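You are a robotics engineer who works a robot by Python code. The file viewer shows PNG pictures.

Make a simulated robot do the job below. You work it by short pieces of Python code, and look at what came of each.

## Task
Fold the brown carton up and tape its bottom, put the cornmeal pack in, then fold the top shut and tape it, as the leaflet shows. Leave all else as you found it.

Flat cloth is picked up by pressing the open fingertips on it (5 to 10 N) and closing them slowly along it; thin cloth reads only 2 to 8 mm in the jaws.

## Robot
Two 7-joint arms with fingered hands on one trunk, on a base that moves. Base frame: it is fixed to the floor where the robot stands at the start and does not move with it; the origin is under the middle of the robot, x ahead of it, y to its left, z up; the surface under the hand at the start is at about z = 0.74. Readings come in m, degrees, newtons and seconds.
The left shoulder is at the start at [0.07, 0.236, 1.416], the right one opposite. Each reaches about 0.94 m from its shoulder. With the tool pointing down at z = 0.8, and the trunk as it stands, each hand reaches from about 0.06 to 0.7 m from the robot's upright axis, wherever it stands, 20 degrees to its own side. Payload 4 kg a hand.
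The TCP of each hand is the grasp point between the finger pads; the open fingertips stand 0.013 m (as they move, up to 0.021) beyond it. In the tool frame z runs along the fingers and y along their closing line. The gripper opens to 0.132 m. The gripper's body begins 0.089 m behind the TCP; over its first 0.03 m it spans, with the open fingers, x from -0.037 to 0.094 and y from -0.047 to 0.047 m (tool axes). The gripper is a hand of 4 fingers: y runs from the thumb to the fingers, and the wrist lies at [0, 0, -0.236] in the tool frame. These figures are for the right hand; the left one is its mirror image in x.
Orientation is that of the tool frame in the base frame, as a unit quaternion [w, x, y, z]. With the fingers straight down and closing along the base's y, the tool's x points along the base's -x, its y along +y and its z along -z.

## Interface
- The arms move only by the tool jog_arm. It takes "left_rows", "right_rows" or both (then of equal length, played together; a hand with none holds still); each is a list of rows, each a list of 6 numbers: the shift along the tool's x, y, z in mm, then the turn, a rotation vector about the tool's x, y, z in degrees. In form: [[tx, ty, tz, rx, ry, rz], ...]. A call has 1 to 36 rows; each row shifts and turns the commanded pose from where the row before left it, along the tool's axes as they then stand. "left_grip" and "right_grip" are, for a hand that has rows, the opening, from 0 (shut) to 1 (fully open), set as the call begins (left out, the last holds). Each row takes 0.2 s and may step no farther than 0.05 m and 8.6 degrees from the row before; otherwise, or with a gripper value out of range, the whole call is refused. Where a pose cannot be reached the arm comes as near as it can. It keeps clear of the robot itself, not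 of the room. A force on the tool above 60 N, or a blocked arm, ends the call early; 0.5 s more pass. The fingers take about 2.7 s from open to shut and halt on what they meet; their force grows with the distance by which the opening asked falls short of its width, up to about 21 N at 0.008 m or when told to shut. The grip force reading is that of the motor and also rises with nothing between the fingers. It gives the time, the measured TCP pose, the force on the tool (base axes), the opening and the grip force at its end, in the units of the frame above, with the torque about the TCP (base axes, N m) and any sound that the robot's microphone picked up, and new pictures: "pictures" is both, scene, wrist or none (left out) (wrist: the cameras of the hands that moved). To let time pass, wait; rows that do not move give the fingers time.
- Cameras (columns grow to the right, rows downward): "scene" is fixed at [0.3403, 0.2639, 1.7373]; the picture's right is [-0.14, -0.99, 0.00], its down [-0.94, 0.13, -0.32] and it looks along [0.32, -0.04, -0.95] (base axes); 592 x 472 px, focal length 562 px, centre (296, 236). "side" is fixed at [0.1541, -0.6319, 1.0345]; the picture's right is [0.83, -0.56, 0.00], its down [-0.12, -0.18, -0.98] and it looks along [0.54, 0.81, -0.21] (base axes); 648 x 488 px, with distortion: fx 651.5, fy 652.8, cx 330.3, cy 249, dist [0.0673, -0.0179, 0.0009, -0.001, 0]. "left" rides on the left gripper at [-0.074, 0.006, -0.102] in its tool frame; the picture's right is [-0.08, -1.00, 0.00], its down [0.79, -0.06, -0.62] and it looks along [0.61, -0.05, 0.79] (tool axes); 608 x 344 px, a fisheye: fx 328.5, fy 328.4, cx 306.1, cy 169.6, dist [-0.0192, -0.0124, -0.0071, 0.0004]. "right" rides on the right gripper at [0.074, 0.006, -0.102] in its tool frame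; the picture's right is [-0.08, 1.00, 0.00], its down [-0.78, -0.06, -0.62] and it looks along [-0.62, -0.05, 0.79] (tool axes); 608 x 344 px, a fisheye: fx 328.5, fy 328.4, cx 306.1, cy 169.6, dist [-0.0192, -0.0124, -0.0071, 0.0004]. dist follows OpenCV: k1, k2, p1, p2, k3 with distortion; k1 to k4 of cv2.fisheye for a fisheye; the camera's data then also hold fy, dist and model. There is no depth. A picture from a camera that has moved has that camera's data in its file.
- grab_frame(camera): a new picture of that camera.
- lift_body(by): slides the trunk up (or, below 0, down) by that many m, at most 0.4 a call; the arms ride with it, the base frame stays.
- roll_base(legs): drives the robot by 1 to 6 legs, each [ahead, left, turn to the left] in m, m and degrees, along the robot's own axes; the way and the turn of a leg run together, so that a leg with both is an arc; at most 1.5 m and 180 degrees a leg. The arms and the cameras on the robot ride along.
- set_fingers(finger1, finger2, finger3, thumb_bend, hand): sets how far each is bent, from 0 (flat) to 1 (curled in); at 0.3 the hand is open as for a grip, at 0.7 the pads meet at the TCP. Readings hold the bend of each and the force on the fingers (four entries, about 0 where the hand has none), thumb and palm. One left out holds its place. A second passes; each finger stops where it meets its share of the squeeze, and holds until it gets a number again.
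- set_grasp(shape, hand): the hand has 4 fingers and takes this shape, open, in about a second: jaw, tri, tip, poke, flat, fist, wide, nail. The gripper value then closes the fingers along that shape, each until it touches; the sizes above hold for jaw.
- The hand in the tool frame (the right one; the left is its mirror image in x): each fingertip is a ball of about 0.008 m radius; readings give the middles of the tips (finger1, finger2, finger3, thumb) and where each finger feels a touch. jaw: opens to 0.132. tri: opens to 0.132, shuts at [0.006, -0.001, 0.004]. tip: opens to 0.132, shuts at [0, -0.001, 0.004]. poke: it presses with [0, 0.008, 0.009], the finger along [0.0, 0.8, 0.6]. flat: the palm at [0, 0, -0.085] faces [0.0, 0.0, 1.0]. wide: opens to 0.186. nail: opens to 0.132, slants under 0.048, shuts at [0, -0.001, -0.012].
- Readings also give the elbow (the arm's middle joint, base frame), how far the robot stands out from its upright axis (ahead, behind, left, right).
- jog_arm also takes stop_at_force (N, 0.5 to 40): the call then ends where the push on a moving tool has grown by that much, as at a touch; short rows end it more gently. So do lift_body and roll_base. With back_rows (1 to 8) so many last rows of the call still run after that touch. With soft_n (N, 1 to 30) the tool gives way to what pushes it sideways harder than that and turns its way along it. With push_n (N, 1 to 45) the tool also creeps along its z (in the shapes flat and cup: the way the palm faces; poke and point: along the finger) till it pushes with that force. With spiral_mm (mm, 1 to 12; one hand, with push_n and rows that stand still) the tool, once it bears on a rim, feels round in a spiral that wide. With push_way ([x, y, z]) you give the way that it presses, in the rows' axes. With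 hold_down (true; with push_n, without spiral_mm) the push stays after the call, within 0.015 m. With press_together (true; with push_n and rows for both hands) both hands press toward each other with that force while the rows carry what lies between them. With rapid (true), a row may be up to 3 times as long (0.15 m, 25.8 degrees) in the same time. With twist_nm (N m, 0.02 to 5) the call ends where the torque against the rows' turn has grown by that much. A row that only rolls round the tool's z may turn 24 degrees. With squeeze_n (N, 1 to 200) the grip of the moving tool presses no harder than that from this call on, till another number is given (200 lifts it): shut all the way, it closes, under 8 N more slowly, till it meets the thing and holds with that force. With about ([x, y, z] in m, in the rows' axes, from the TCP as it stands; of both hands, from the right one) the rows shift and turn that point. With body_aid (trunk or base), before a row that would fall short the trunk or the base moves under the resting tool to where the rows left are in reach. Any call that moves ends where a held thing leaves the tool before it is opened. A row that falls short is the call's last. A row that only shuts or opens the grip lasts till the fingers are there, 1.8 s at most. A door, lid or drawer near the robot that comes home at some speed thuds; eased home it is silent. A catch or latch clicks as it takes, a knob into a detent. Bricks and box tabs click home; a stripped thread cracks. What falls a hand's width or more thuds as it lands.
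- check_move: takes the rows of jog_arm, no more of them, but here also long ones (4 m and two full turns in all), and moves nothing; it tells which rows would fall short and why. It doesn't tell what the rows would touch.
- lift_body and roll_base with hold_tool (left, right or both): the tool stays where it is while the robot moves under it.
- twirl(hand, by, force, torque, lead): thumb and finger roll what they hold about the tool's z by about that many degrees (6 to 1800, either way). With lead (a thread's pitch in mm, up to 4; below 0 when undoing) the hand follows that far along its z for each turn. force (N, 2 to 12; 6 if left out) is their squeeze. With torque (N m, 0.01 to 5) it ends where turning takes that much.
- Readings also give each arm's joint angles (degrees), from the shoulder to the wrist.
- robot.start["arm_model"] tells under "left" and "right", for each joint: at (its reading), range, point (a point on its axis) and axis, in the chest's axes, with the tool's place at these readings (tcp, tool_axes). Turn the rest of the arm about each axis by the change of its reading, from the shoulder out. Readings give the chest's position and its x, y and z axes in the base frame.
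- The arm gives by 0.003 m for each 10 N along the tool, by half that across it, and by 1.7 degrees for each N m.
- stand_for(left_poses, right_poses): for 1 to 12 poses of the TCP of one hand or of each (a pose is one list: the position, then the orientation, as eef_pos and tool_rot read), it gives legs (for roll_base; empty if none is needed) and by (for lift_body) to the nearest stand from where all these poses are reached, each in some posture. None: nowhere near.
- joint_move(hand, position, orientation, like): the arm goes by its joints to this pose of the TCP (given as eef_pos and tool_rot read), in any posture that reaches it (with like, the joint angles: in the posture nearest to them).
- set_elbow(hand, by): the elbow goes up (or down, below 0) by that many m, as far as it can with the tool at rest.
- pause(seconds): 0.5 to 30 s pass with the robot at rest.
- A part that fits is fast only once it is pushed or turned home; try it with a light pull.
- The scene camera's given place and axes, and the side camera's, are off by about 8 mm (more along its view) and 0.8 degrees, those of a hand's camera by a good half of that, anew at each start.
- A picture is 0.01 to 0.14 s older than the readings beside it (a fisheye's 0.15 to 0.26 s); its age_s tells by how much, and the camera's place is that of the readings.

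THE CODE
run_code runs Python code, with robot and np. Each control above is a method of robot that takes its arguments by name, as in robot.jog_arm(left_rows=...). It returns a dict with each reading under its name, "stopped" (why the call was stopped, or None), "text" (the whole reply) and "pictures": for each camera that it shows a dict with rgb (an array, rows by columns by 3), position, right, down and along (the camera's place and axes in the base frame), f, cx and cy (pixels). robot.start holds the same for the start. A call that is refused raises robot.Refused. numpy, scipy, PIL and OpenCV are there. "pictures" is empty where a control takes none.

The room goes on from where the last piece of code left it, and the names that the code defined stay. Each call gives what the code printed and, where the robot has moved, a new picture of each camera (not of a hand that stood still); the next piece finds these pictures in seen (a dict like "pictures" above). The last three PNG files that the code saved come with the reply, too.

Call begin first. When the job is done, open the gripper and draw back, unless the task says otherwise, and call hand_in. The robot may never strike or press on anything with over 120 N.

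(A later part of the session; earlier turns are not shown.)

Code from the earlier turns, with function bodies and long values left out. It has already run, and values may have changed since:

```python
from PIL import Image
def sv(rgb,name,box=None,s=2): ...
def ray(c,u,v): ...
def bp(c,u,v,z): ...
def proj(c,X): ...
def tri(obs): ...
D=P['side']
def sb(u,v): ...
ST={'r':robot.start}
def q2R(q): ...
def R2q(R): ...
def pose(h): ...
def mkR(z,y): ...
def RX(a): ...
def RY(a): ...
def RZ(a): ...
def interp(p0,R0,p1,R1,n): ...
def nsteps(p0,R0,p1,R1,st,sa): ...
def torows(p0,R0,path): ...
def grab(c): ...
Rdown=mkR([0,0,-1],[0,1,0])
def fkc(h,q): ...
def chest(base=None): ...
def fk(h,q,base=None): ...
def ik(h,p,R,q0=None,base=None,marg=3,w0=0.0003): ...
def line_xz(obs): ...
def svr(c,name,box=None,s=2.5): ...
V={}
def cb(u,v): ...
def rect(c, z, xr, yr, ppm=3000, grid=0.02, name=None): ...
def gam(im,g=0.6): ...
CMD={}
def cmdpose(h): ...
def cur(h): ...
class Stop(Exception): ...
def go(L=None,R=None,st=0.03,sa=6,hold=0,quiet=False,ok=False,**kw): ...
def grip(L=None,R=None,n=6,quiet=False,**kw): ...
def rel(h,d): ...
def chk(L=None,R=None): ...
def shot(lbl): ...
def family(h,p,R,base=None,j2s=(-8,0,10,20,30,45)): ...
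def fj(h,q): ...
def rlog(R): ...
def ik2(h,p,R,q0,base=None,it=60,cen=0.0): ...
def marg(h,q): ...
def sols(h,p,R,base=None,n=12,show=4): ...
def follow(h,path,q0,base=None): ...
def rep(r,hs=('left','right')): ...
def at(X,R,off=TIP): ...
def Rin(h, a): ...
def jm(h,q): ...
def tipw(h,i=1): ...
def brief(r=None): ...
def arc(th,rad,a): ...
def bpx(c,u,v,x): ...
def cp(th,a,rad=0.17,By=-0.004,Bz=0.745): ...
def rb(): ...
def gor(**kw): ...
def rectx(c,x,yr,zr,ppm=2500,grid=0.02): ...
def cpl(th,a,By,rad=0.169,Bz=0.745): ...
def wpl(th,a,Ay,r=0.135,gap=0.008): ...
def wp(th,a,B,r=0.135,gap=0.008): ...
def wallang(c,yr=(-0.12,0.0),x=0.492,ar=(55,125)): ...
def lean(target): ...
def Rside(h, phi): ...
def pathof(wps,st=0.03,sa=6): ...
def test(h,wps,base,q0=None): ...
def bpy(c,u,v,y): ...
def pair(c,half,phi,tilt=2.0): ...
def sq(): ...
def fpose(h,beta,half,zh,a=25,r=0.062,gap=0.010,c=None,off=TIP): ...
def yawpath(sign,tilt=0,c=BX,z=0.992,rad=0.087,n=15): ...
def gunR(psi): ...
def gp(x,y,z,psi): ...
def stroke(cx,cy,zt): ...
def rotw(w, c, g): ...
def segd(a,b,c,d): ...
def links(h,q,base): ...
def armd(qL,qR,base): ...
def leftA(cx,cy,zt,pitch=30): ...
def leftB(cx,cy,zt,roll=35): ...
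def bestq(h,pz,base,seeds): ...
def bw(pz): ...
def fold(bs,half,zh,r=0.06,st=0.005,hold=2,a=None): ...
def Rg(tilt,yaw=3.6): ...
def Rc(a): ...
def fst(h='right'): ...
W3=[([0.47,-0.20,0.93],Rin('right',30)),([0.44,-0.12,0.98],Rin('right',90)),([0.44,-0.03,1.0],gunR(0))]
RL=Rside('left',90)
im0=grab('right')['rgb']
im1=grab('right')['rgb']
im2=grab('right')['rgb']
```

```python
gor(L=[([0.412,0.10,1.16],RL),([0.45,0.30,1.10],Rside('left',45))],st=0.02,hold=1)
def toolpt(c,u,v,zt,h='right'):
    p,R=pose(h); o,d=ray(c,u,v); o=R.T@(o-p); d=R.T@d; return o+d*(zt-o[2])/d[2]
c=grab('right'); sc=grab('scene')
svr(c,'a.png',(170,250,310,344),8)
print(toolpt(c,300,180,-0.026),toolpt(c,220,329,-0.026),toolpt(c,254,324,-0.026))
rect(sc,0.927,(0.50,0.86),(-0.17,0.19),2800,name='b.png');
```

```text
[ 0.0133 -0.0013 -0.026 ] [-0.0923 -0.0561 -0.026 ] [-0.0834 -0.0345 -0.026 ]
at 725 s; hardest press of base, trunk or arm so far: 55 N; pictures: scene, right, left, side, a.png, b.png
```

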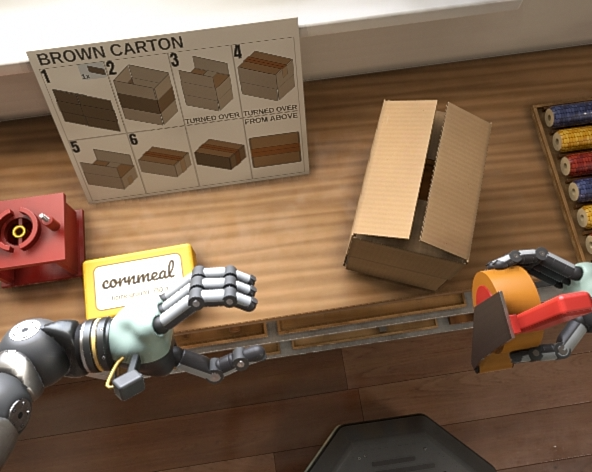

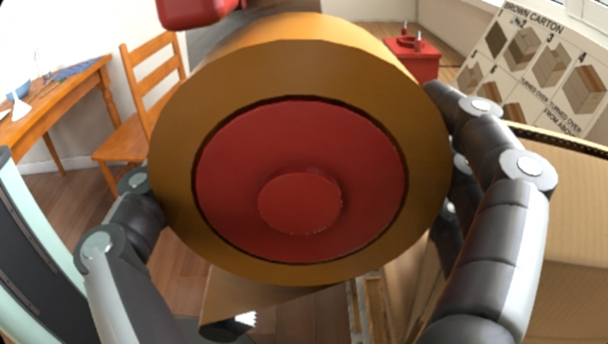

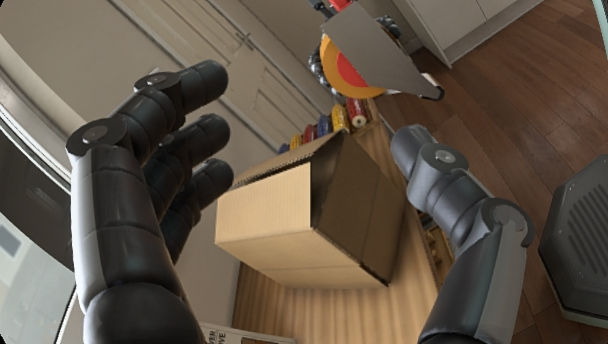

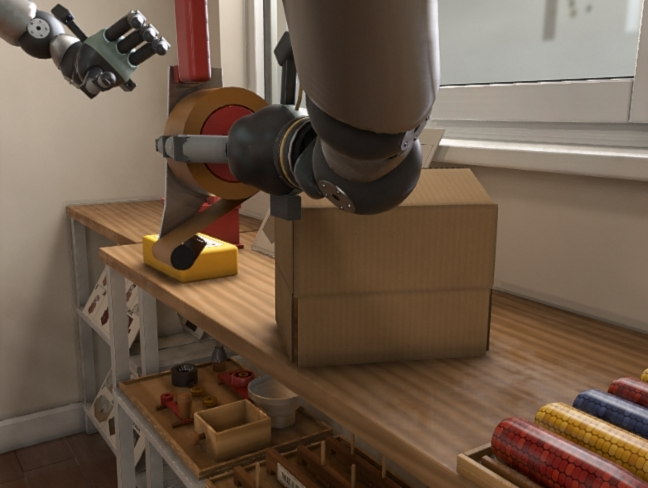

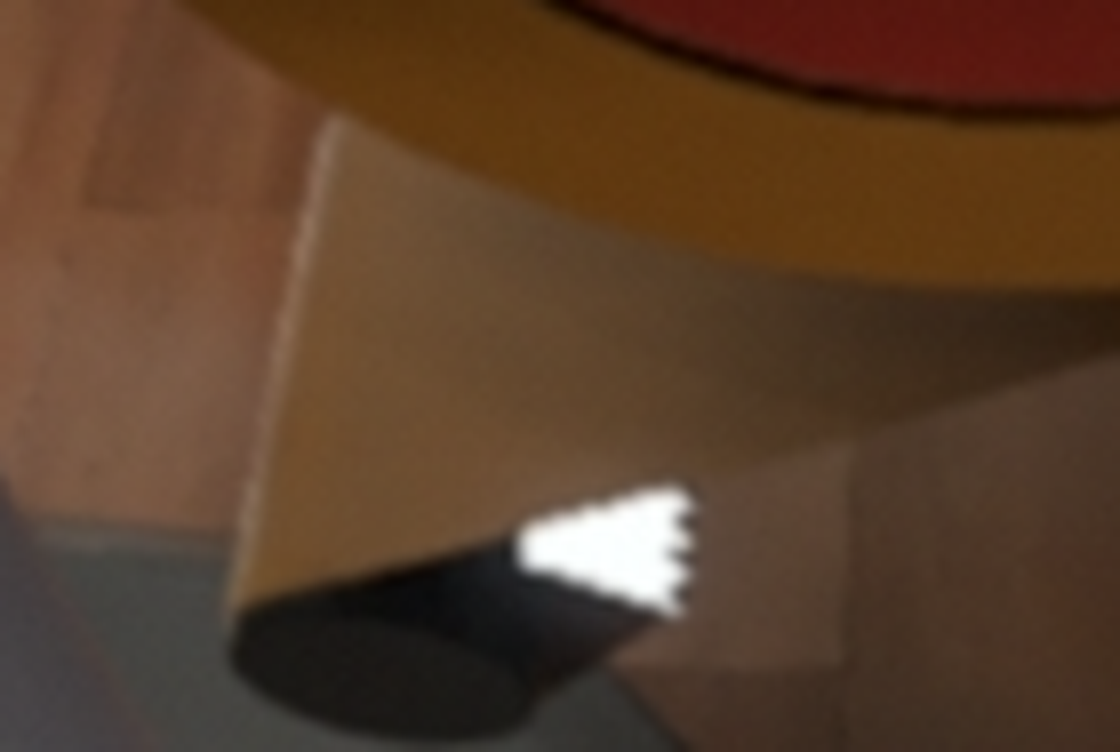

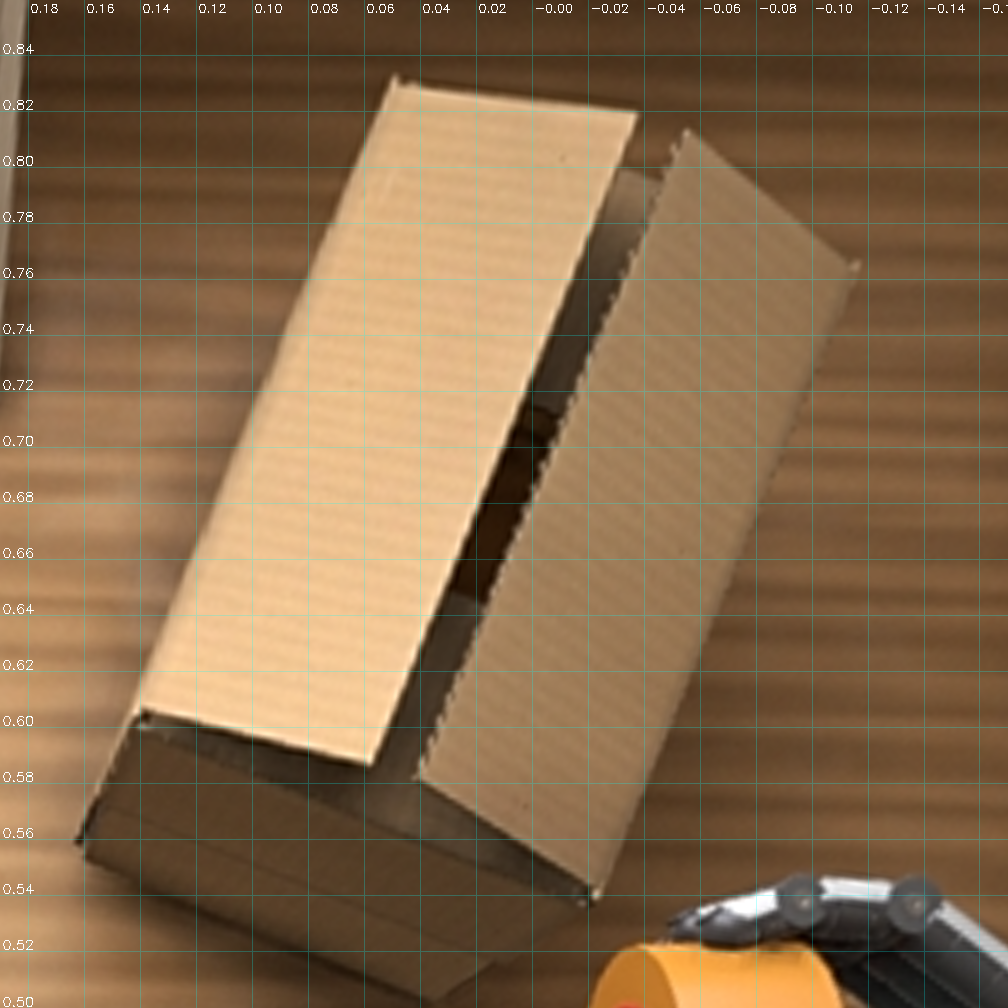

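```python
def toolcam(c,h='right'):
    p,R=pose(h); d=dict(c); d['position']=R.T@(np.array(c['position'])-p)
    for k in ('right','down','along'): d[k]=R.T@np.array(c[k])
    return d
TC0=toolcam(c)
Image.fromarray(gam(rect(TC0,-0.026,(-0.13,0.07),(-0.09,0.07),4500,0.01))).save('a.png')
BX=np.array([0.671,0.017]); GA=22.4; ZT=0.927; HL=0.1235
ROL=np.array([-0.105,-0.0595,-0.001])
def B2W(a,b,z): return np.r_[BX,0]+RZ(-GA)@np.array([a,b,z])
def W2B(p): return RZ(GA)@(np.array(p)-np.r_[BX,0])
def G(a,dz,psi,b=0.0): return at(B2W(a,b,ZT+dz),RZ(-GA)@gunR(psi),ROL)
def strokeB(): return [G(HL+0.03,-0.05,8),G(HL+0.012,0.012,8),G(0,0.012,0),G(-0.06,0.012,-20),G(-HL,0.012,-42),G(-HL-0.012,-0.05,-55),G(-HL-0.04,-0.07,-10)]
FT=np.array([0,0.047,0.005])
def LA(a=-0.06,b=0.0,dz=0.008,pitch=40,roll=0):
    t=np.radians(pitch); R=RZ(-GA)@RX(-roll)@mkR([np.sin(t),0,-np.cos(t)],[np.cos(t),0,np.sin(t)]); return at(B2W(a,b,ZT+dz),R,FT)
def LB(a=-0.03,b=0.055,dz=0.008,al=45): return at(B2W(a,b,ZT+dz),RZ(-GA)@Rin('left',al),FT)
for base in [(0.12,0.045,0,1.40),(0.16,0.045,0,1.45),(0.16,0.10,0,1.40),(0.16,0.0,10,1.45),(0.10,0.1,0,1.45)]:
    print(base); w=strokeB()
    q=bestq('right',w[0],base,[ST['r']['right_joint angles'],[45,25,-45,40,-45,50,110]])
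    if q is not None: Q=test('right',w,base,q)
    for nm,pz in (('A',LA()),('B',LB())):
        qa=bestq('left',pz,base,[[70,45,-95,90,-60,0,120],[70,45,-95,90,-60,0,20],[30,30,-70,110,-30,-50,80]])
        print('  ',nm,None if qa is None else (qa.round(0),round(marg('left',qa))),None if qa is None or q is None else round(min(armd(qa,x,base) for x in (Q[:len(Q)//3] if nm=='A' else Q)),3))
```

```text
(0.12, 0.045, 0, 1.4)
   A (array([ 37.,  36., -87., 115.,  -4., -64.,  75.]), 26) None
   B (array([  70.,   19., -105.,   47.,  -55.,   45.,   10.]), 23) None
(0.16, 0.045, 0, 1.45)
   A (array([ 17.,  33., -80., 111.,  24., -59.,  40.]), 30) None
   B (array([  63.,   22., -100.,   50.,  -54.,   38.,    8.]), 26) None
(0.16, 0.1, 0, 1.4)
   A (array([ 34.,  27., -93., 114.,  19., -71.,  56.]), 27) None
   B (array([ 66.,  23., -96.,  61., -54.,  32.,  17.]), 27) None
(0.16, 0.0, 10, 1.45)
   A (array([ 19.,  32., -76., 109.,   7., -54.,  44.]), 32) None
   B (array([  68.,    6., -122.,   34.,  -44.,   58.,   12.]), 10) None
(0.1, 0.1, 0, 1.45)
   A (array([ 37.,  25., -91., 100.,   2., -61.,  71.]), 29) None
   B (array([  67.,    4., -126.,   28.,  -27.,   61.,   32.]), 8) None
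at 725 s; hardest press of base, trunk or arm so far: 55 N; pictures: a.png
```

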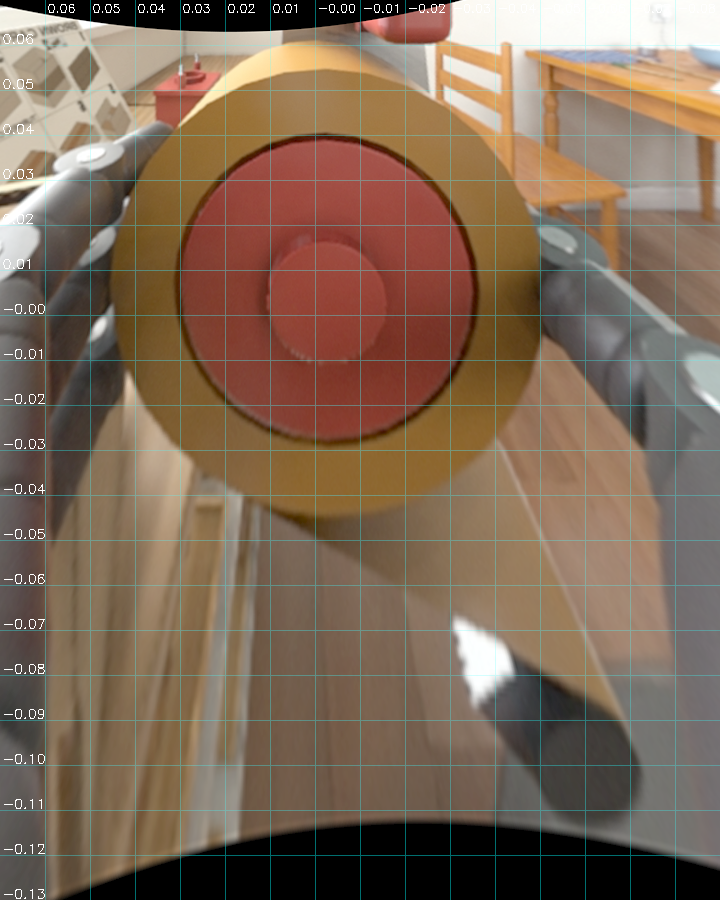

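```python
def search(w,wl,bxs,bys,hds,bzs,top=8):
    res=[]
    for bx in bxs:
      for by in bys:
        for hd in hds:
          for bz in bzs:
            base=(bx,by,hd,bz); best=None
            for q0 in ([45,45,-60,70,-50,50,100],[20,30,-20,90,-50,20,100]):
                q,e=ik2('right',*w[2],q0,base,cen=0.3,it=40)
                if e>1e-3: continue
                Q1,e1=follow('right',pathof(w[2::-1],0.07,14),q,base); Q2,e2=follow('right',pathof(w[2:],0.07,14),q,base)
                m=min(marg('right',x) for x in np.vstack([Q1,Q2]))
                if max(e1,e2)<1e-3 and (best is None or m>best[0]): best=(m,base,Q1[-1].round(0),Q2[-4].round(0))
            if best and best[0]>3:
                ql=[bestq('left',pz,base,[[70,25,-100,50,-55,40,10],[30,30,-80,110,0,-60,70]]) for pz in wl]
                if all(q is not None for q in ql): res.append((min([best[0]]+[marg('left',q) for q in ql]),)+best+tuple(q.round(0) for q in ql))
    res.sort(key=lambda r:-r[0])
    for r in res[:top]: print(round(r[0]),round(r[1]),*r[2:])
search(strokeB(),[LA(),LB()],(0.13,0.17,0.205),(-0.06,0.0,0.06,0.12),(0,15),(1.25,1.32,1.40))
```

```text
17 17 (0.205, -0.06, 15, 1.4) [ 20.  27. -15.  57. -49.  34. 105.] [-29.  20. -30. 111. -17.  13.  43.] [ 18.  42. -73. 123.  -2. -56.  48.] [  72.   16. -110.   52.  -59.   47.    2.]
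15 18 (0.205, 0.0, 0, 1.4) [ 44.  19. -48.  32. -46.  52. 108.] [-15.  32. -45. 110. -16.  16.  53.] [ 13.  42. -82. 126.  38. -61.  27.] [ 64.  39. -94.  75. -56.  30.  12.]
14 14 (0.205, 0.0, 15, 1.4) [ 20.  33. -16.  54. -51.  41. 105.] [-36.  24. -21. 114. -23.  19.  45.] [ 20.  33. -80. 120.  10. -62.  40.] [  71.   13. -106.   54.  -58.   41.    7.]
13 13 (0.205, 0.06, 0, 1.4) [ 47.  23. -57.  27. -43.  62. 111.] [-19.  39. -39. 112. -17.  22.  56.] [ 21.  30. -93. 120.  53. -67.  20.] [ 63.  33. -92.  75. -54.  26.  17.]
12 13 (0.205, 0.06, 15, 1.4) [ 22.  39. -21.  49. -53.  50. 105.] [-42.  26. -10. 115. -30.  24.  46.] [ 24.  23. -90. 115.  21. -66.  36.] [  69.    8. -103.   55.  -57.   36.   12.]
12 18 (0.205, -0.06, 0, 1.4) [ 42.  14. -44.  34. -44.  45. 107.] [-11.  25. -51. 106. -13.  11.  51.] [ 12.  54. -78. 129.  24. -56.  41.] [ 66.  43. -97.  72. -57.  35.   7.]
11 19 (0.17, -0.06, 15, 1.4) [ 30.  26. -22.  43. -51.  40. 103.] [-25.  20. -28. 109. -19.  13.  47.] [ 23.  39. -71. 118. -11. -55.  56.] [  75.    7. -123.   39.  -51.   60.    6.]
10 10 (0.13, -0.06, 15, 1.32) [ 33.  28. -16.  50. -54.  31. 109.] [-23.  19. -22. 121. -24.   1.  55.] [ 29.  34. -57. 122. -49. -59.  84.] [  84.    6. -128.   40.  -47.   68.   14.]
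at 725 s; hardest press of base, trunk or arm so far: 55 N; pictures: none, as the robot has not moved
```

```python
for y in (-0.11,-0.05,0.05):
    print(y,bpy(D,80,20,y)-[0.181,0,1.227],bpy(D,66,98,y)-[0.181,0,1.227],bpy(D,10,103,y)-[0.181,0,1.227])
gor(L=([0.42,0.25,1.10],mkR([-0.3,-0.9,0.1],[0,0,1])),st=0.02,hold=1)
c=grab('left'); svr(c,'a.png',None,2)
gor(L=([0.45,0.30,1.10],Rside('left',45)),st=0.02)
```

```text
-0.11 [ 0.1038 -0.11   -0.1334] [ 0.089  -0.11   -0.1884] [ 0.0519 -0.11   -0.1924]
-0.05 [ 0.1188 -0.05   -0.1266] [ 0.1024 -0.05   -0.1879] [ 0.061  -0.05   -0.1924]
0.05 [ 0.1438  0.05   -0.1153] [ 0.1246  0.05   -0.1872] [ 0.0761  0.05   -0.1924]
at 729 s; hardest press of base, trunk or arm so far: 55 N; pictures: scene, side, a.png
```

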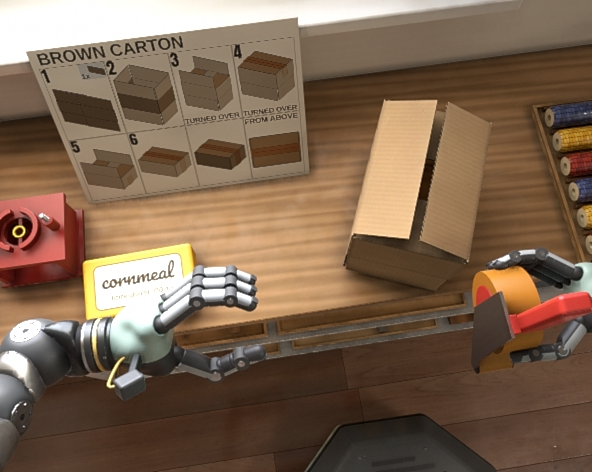

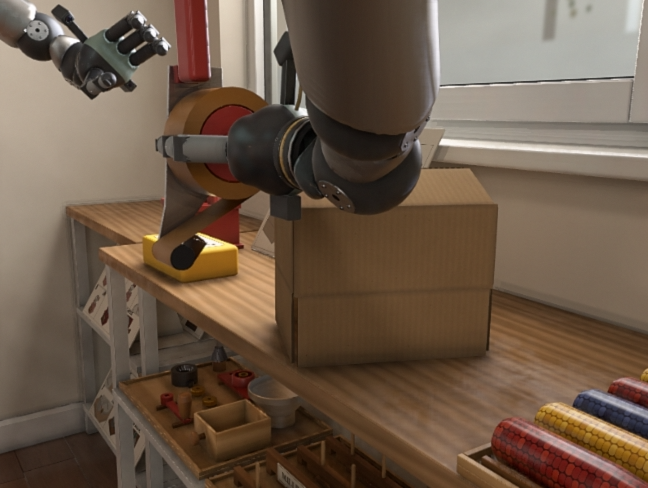

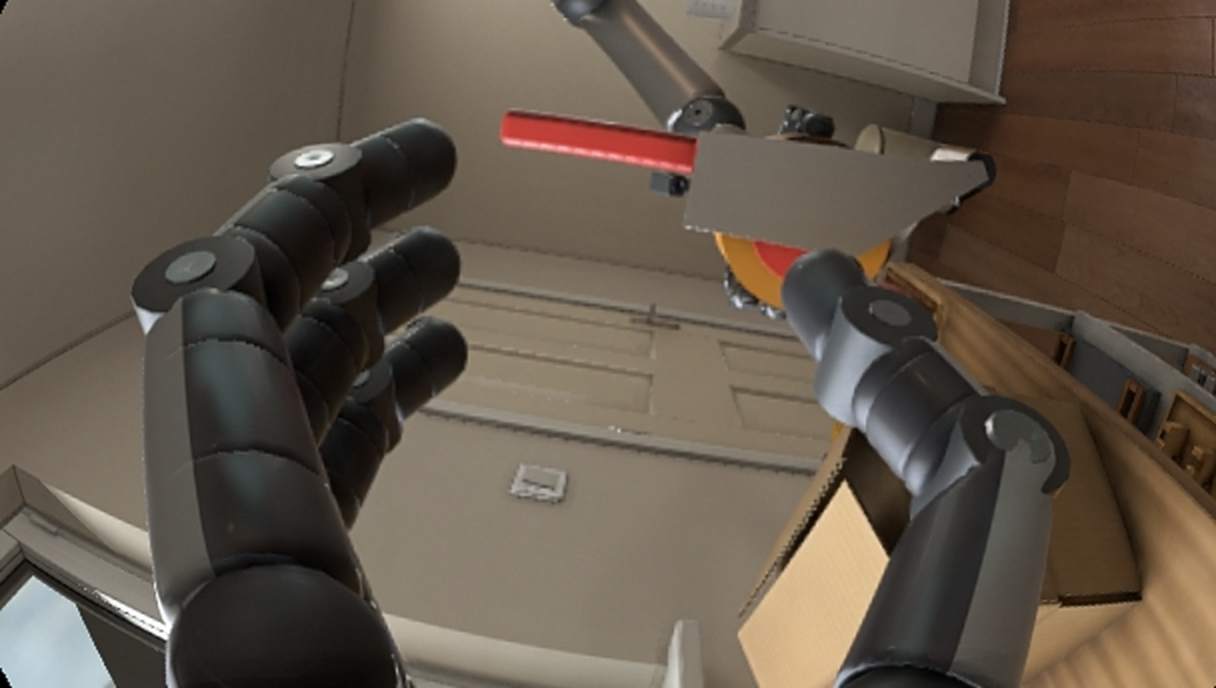

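```python
gor(R=([0.45,-0.10,1.10],RZ(-15)@gunR(0)),L=([0.45,0.36,1.08],Rside('left',45)),st=0.02)
r=robot.lift_body(by=1.40-ST['r']['chest position'][2]); ST['r']=r
x,y,hd=r['robot x, y, heading']
r=robot.roll_base(legs=[[0.205-x-0.004,0.0-y,-hd]]); ST['r']=r; CMD.clear(); rep(r); print(r['robot x, y, heading'],r['chest position'])
w=[G(0,0.10,0),G(HL+0.025,0.08,0),G(HL+0.025,-0.045,0)]
test('right',[cur('right')]+w,None); chk(R=w)
```

```text
L p [0.6065 0.3172 1.1402] z [ 0. -1.  0.] y [0.71 0.01 0.71] F [-0.8, 0.3, -0.3] T [0.03, -0.03, -0.01] w 0.0653 ff [0.0, 0.0, 0.1, 0.0, 0.1, 0.0] j [47, 85, -84, 94, -1, 81, 96]
R p [ 0.609  -0.1427  1.1588] z [0.25 0.97 0.  ] y [ 0.97 -0.25 -0.01] F [0.0, 0.2, -3.6] T [-0.02, -0.05, 0.0] w 0.0934 ff [6.5, 10.4, 7.6, 0.0, 23.1, 0.1] j [43, 84, -87, 124, 13, 38, 145]
[0.2031, -0.0027, 0.2] [0.2069, 0.0001, 1.4021]
right err 0.0000 min [ 36.  28. -85.  54. -26.  16. 118.] max [ 41.  83. -53. 123.  12.  47. 145.] marg 18
every row is in reach
at 734 s; hardest press of base, trunk or arm so far: 55 N; pictures: scene, right, left, side
```

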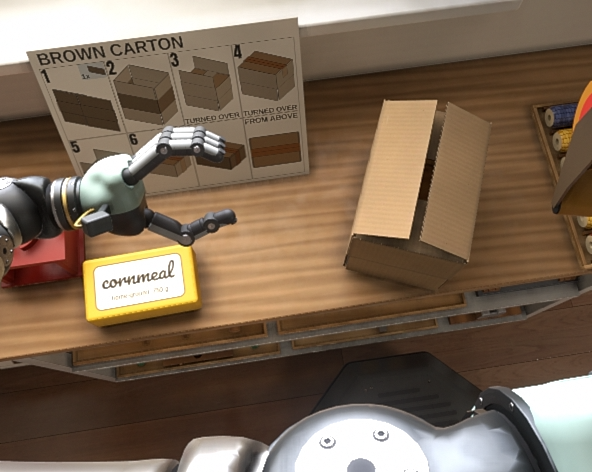

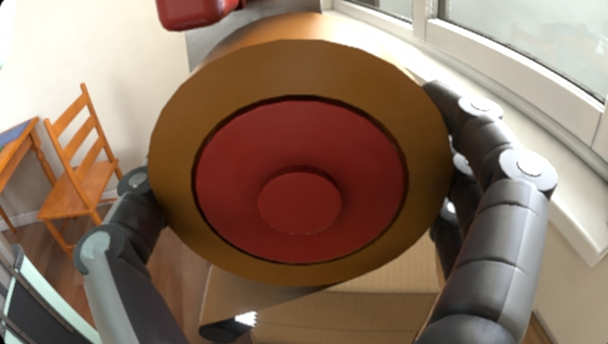

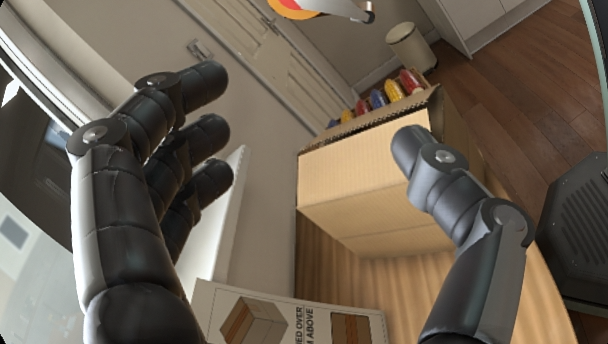

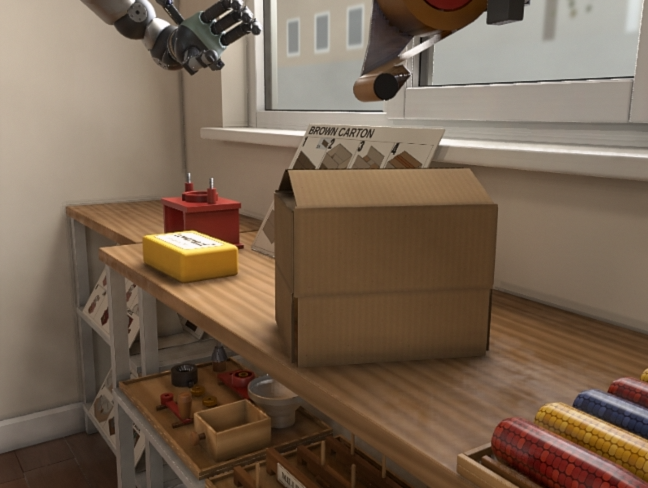

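```python
gor(R=w[:2],st=0.02,hold=1)
grip(L=0.6,quiet=True); ST['r']=robot.set_fingers(finger2=0.36,hand='left'); print(ST['r']['left_fingertips'])
wl=[(LA(-0.07,0.10,0.10)[0],LA(roll=40)[1]),LA(-0.07,0.0,0.065)]
test('left',[cur('left')]+wl+[LA()],None); chk(L=wl+[LA()])
gor(L=wl,st=0.02,sa=5,hold=2); rep(ST['r'])
```

```text
[[-0.0232, 0.0475, 0.0048], [-0.0006, 0.0637, 0.0047], [0.0229, 0.0475, 0.0048], [0.0002, -0.0495, 0.0043]]
left err 0.0001 min [  22.   41. -104.   93.  -10.  -70.   15.] max [ 46.  88. -78. 138.  65.  81. 103.] marg 3
every row is in reach
L p [0.5721 0.0592 0.9657] z [ 0.59 -0.25 -0.77] y [ 0.71 -0.29  0.64] F [0.6, -0.2, 0.2] T [0.0, 0.01, 0.0] w 0.0838 ff [0.1, 0.0, 0.0, 0.0, 0.0, 0.0] j [45, 40, -118, 135, 66, -72, 26]
R p [ 0.8633 -0.0622  1.1125] z [ 0.38  0.93 -0.  ] y [ 0.93 -0.38 -0.  ] F [0.0, 0.1, -3.4] T [-0.03, -0.06, 0.02] w 0.0929 ff [7.2, 10.0, 7.6, 0.0, 23.4, 0.0] j [53, 46, -80, 82, 5, 35, 152]
at 746 s; hardest press of base, trunk or arm so far: 55 N; pictures: scene, right, left, side
```

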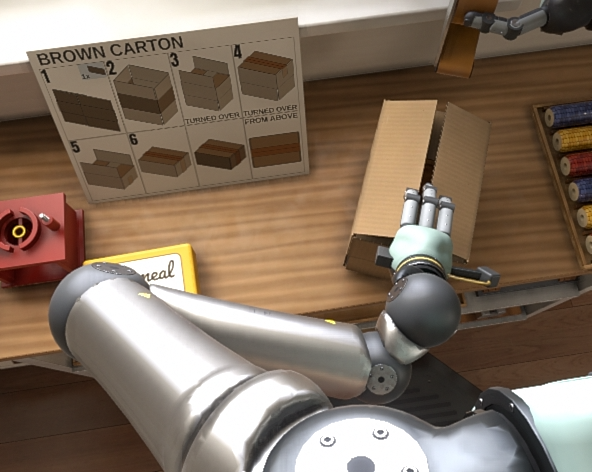

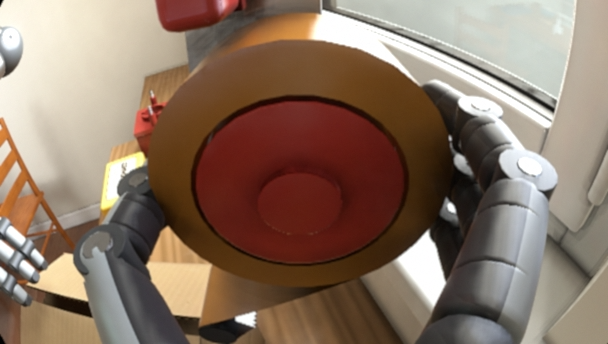

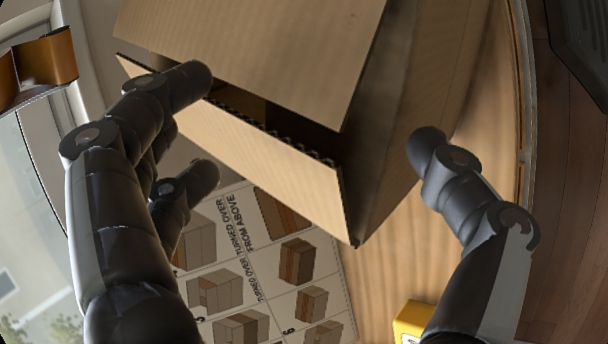

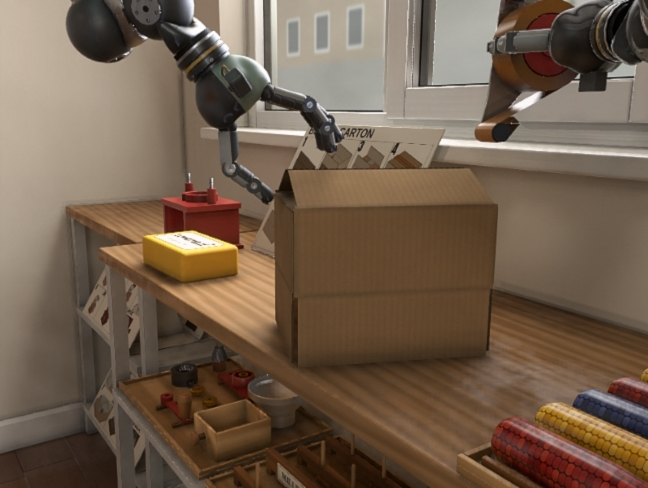

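```python
def lb():
    r=ST['r']; print('Ltips',[W2B(tipw('left',i)).round(4).tolist() for i in (0,2,3)],'F',(RZ(GA)@r['left_ft_force']).round(1),'ff',r['left_finger forces'][:5],'j',np.round(r['left_joint angles']).astype(int).tolist())
for dz in (0.035,0.02,0.01,0.004):
    gor(L=LA(-0.066,0.0,dz),st=0.004,hold=2); lb()
svr(grab('side'),'a.png',(200,60,600,380),3.5)
```

```text
Ltips [[-0.065, -0.0233, 0.9631], [-0.0643, 0.0226, 0.9628], [-0.1399, -0.0005, 0.9003]] F [ 0.3 -0.4  1.6] ff [0.9, 0.0, 0.8, 0.0, 0.0] j [39, 42, -112, 131, 50, -68, 37]
Ltips [[-0.0616, -0.0231, 0.9498], [-0.0618, 0.0235, 0.95], [-0.1377, 0.0005, 0.8865]] F [-0.4 -1.2  3.7] ff [1.8, 0.1, 1.9, 0.1, 0.0] j [38, 42, -111, 128, 48, -66, 39]
Ltips [[-0.0614, -0.0227, 0.9435], [-0.0612, 0.0238, 0.9433], [-0.1377, 0.0002, 0.879]] F [-1.9  0.5  5.5] ff [2.6, 0.1, 2.5, 0.1, 0.0] j [37, 42, -111, 127, 47, -65, 40]
Ltips [[-0.0624, -0.0238, 0.9378], [-0.0622, 0.0227, 0.9376], [-0.1386, -0.0008, 0.8731]] F [-1.4 -0.3  6.5] ff [3.1, 0.0, 3.1, 0.0, 0.0] j [37, 42, -112, 126, 47, -64, 41]
at 752 s; hardest press of base, trunk or arm so far: 55 N; pictures: scene, left, side, a.png
```

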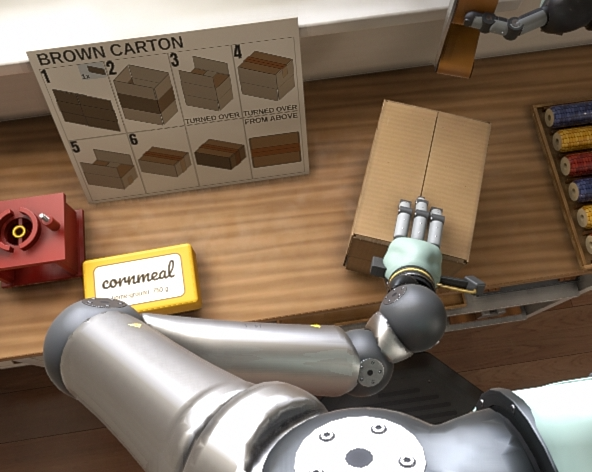

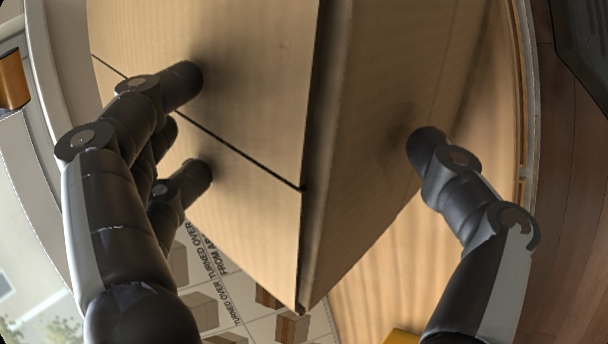

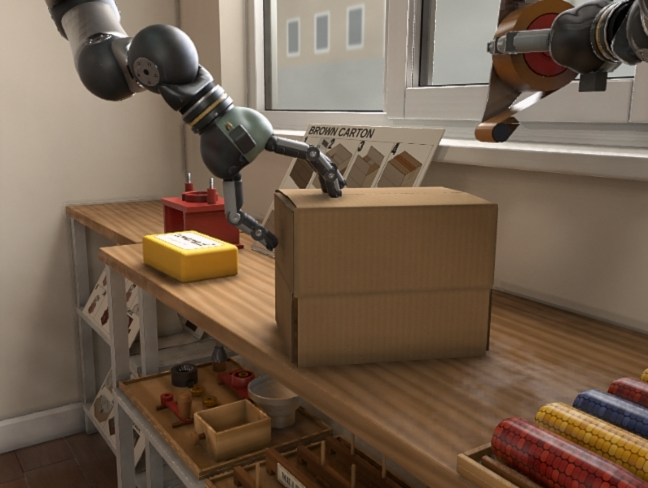

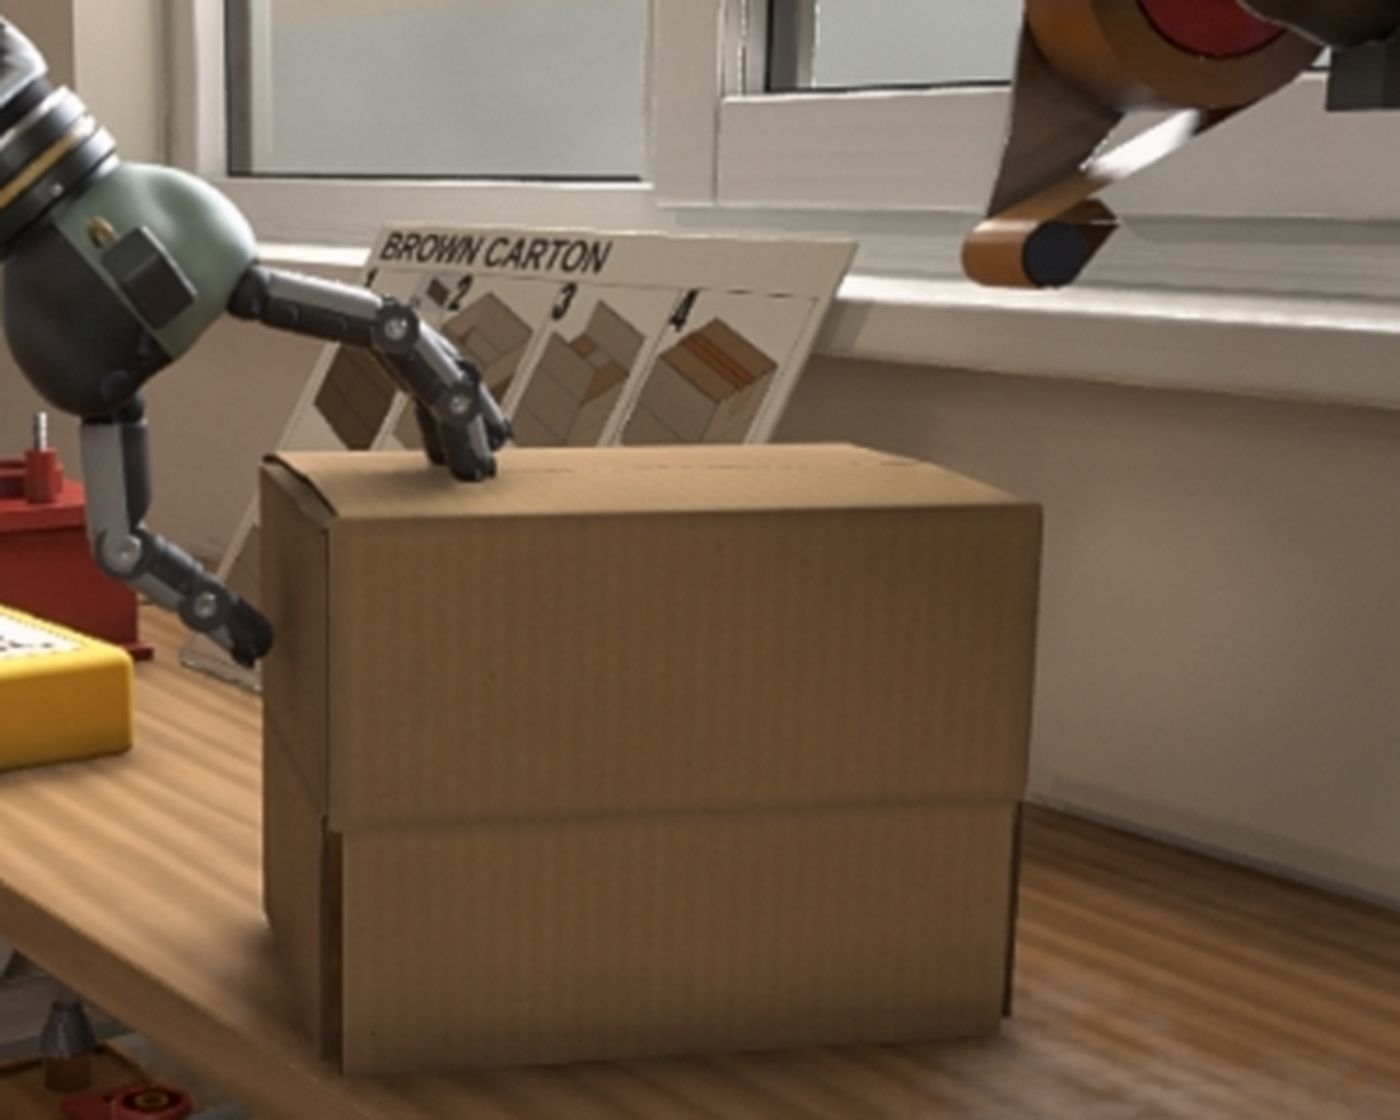

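```python
cs=grab('scene'); cd=grab('side'); cr=grab('right'); cl=grab('left')
svr(cs,'a.png',None,2); svr(cd,'b.png',None,2)
im=np.vstack([cr['rgb'],cl['rgb']]); Image.fromarray(im).resize((1216,1376),Image.LANCZOS).save('c.png')
rep(robot.pause(seconds=0.5)); lb(); fst('right')
```

```text
L p [0.5747 0.0556 0.9085] z [ 0.6  -0.25 -0.76] y [ 0.7  -0.29  0.65] F [-0.8, 0.0, 6.3] T [-0.07, -0.25, -0.03] w 0.0869 ff [3.0, 0.0, 3.1, 0.0, 0.0, 0.0] j [37, 42, -112, 126, 47, -64, 41]
R p [ 0.8631 -0.0622  1.1126] z [ 0.38  0.92 -0.01] y [ 0.92 -0.38 -0.  ] F [-0.1, 0.4, -4.1] T [-0.02, -0.03, -0.01] w 0.0929 ff [7.1, 10.0, 7.4, 0.0, 23.3, 0.0] j [53, 45, -80, 82, 5, 35, 152]
Ltips [[-0.0624, -0.0238, 0.9378], [-0.0622, 0.0227, 0.9376], [-0.1386, -0.0008, 0.8731]] F [-0.7 -0.3  6.3] ff [3.0, 0.0, 3.1, 0.0, 0.0] j [37, 42, -112, 126, 47, -64, 41]
bend [0.43, 0.4, 0.43, 0.41] ff [7.1, 10.0, 7.4, 0.0, 23.3, 0.0] F [-0.1, 0.4, -4.1] T [-0.02, -0.03, -0.01] touch [[0.0214, 0.0488, 0.0053], [-0.0006, 0.0522, 0.005], [-0.021, 0.0478, 0.0045], [-0.0002, -0.053, 0.0029]] tips [[0.022, 0.052, 0.005], [0.001, 0.057, 0.006], [-0.023, 0.053, 0.005], [0.0, -0.06, 0.003]]
at 752 s; hardest press of base, trunk or arm so far: 55 N; pictures: scene, side, a.png, b.png, c.png
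```

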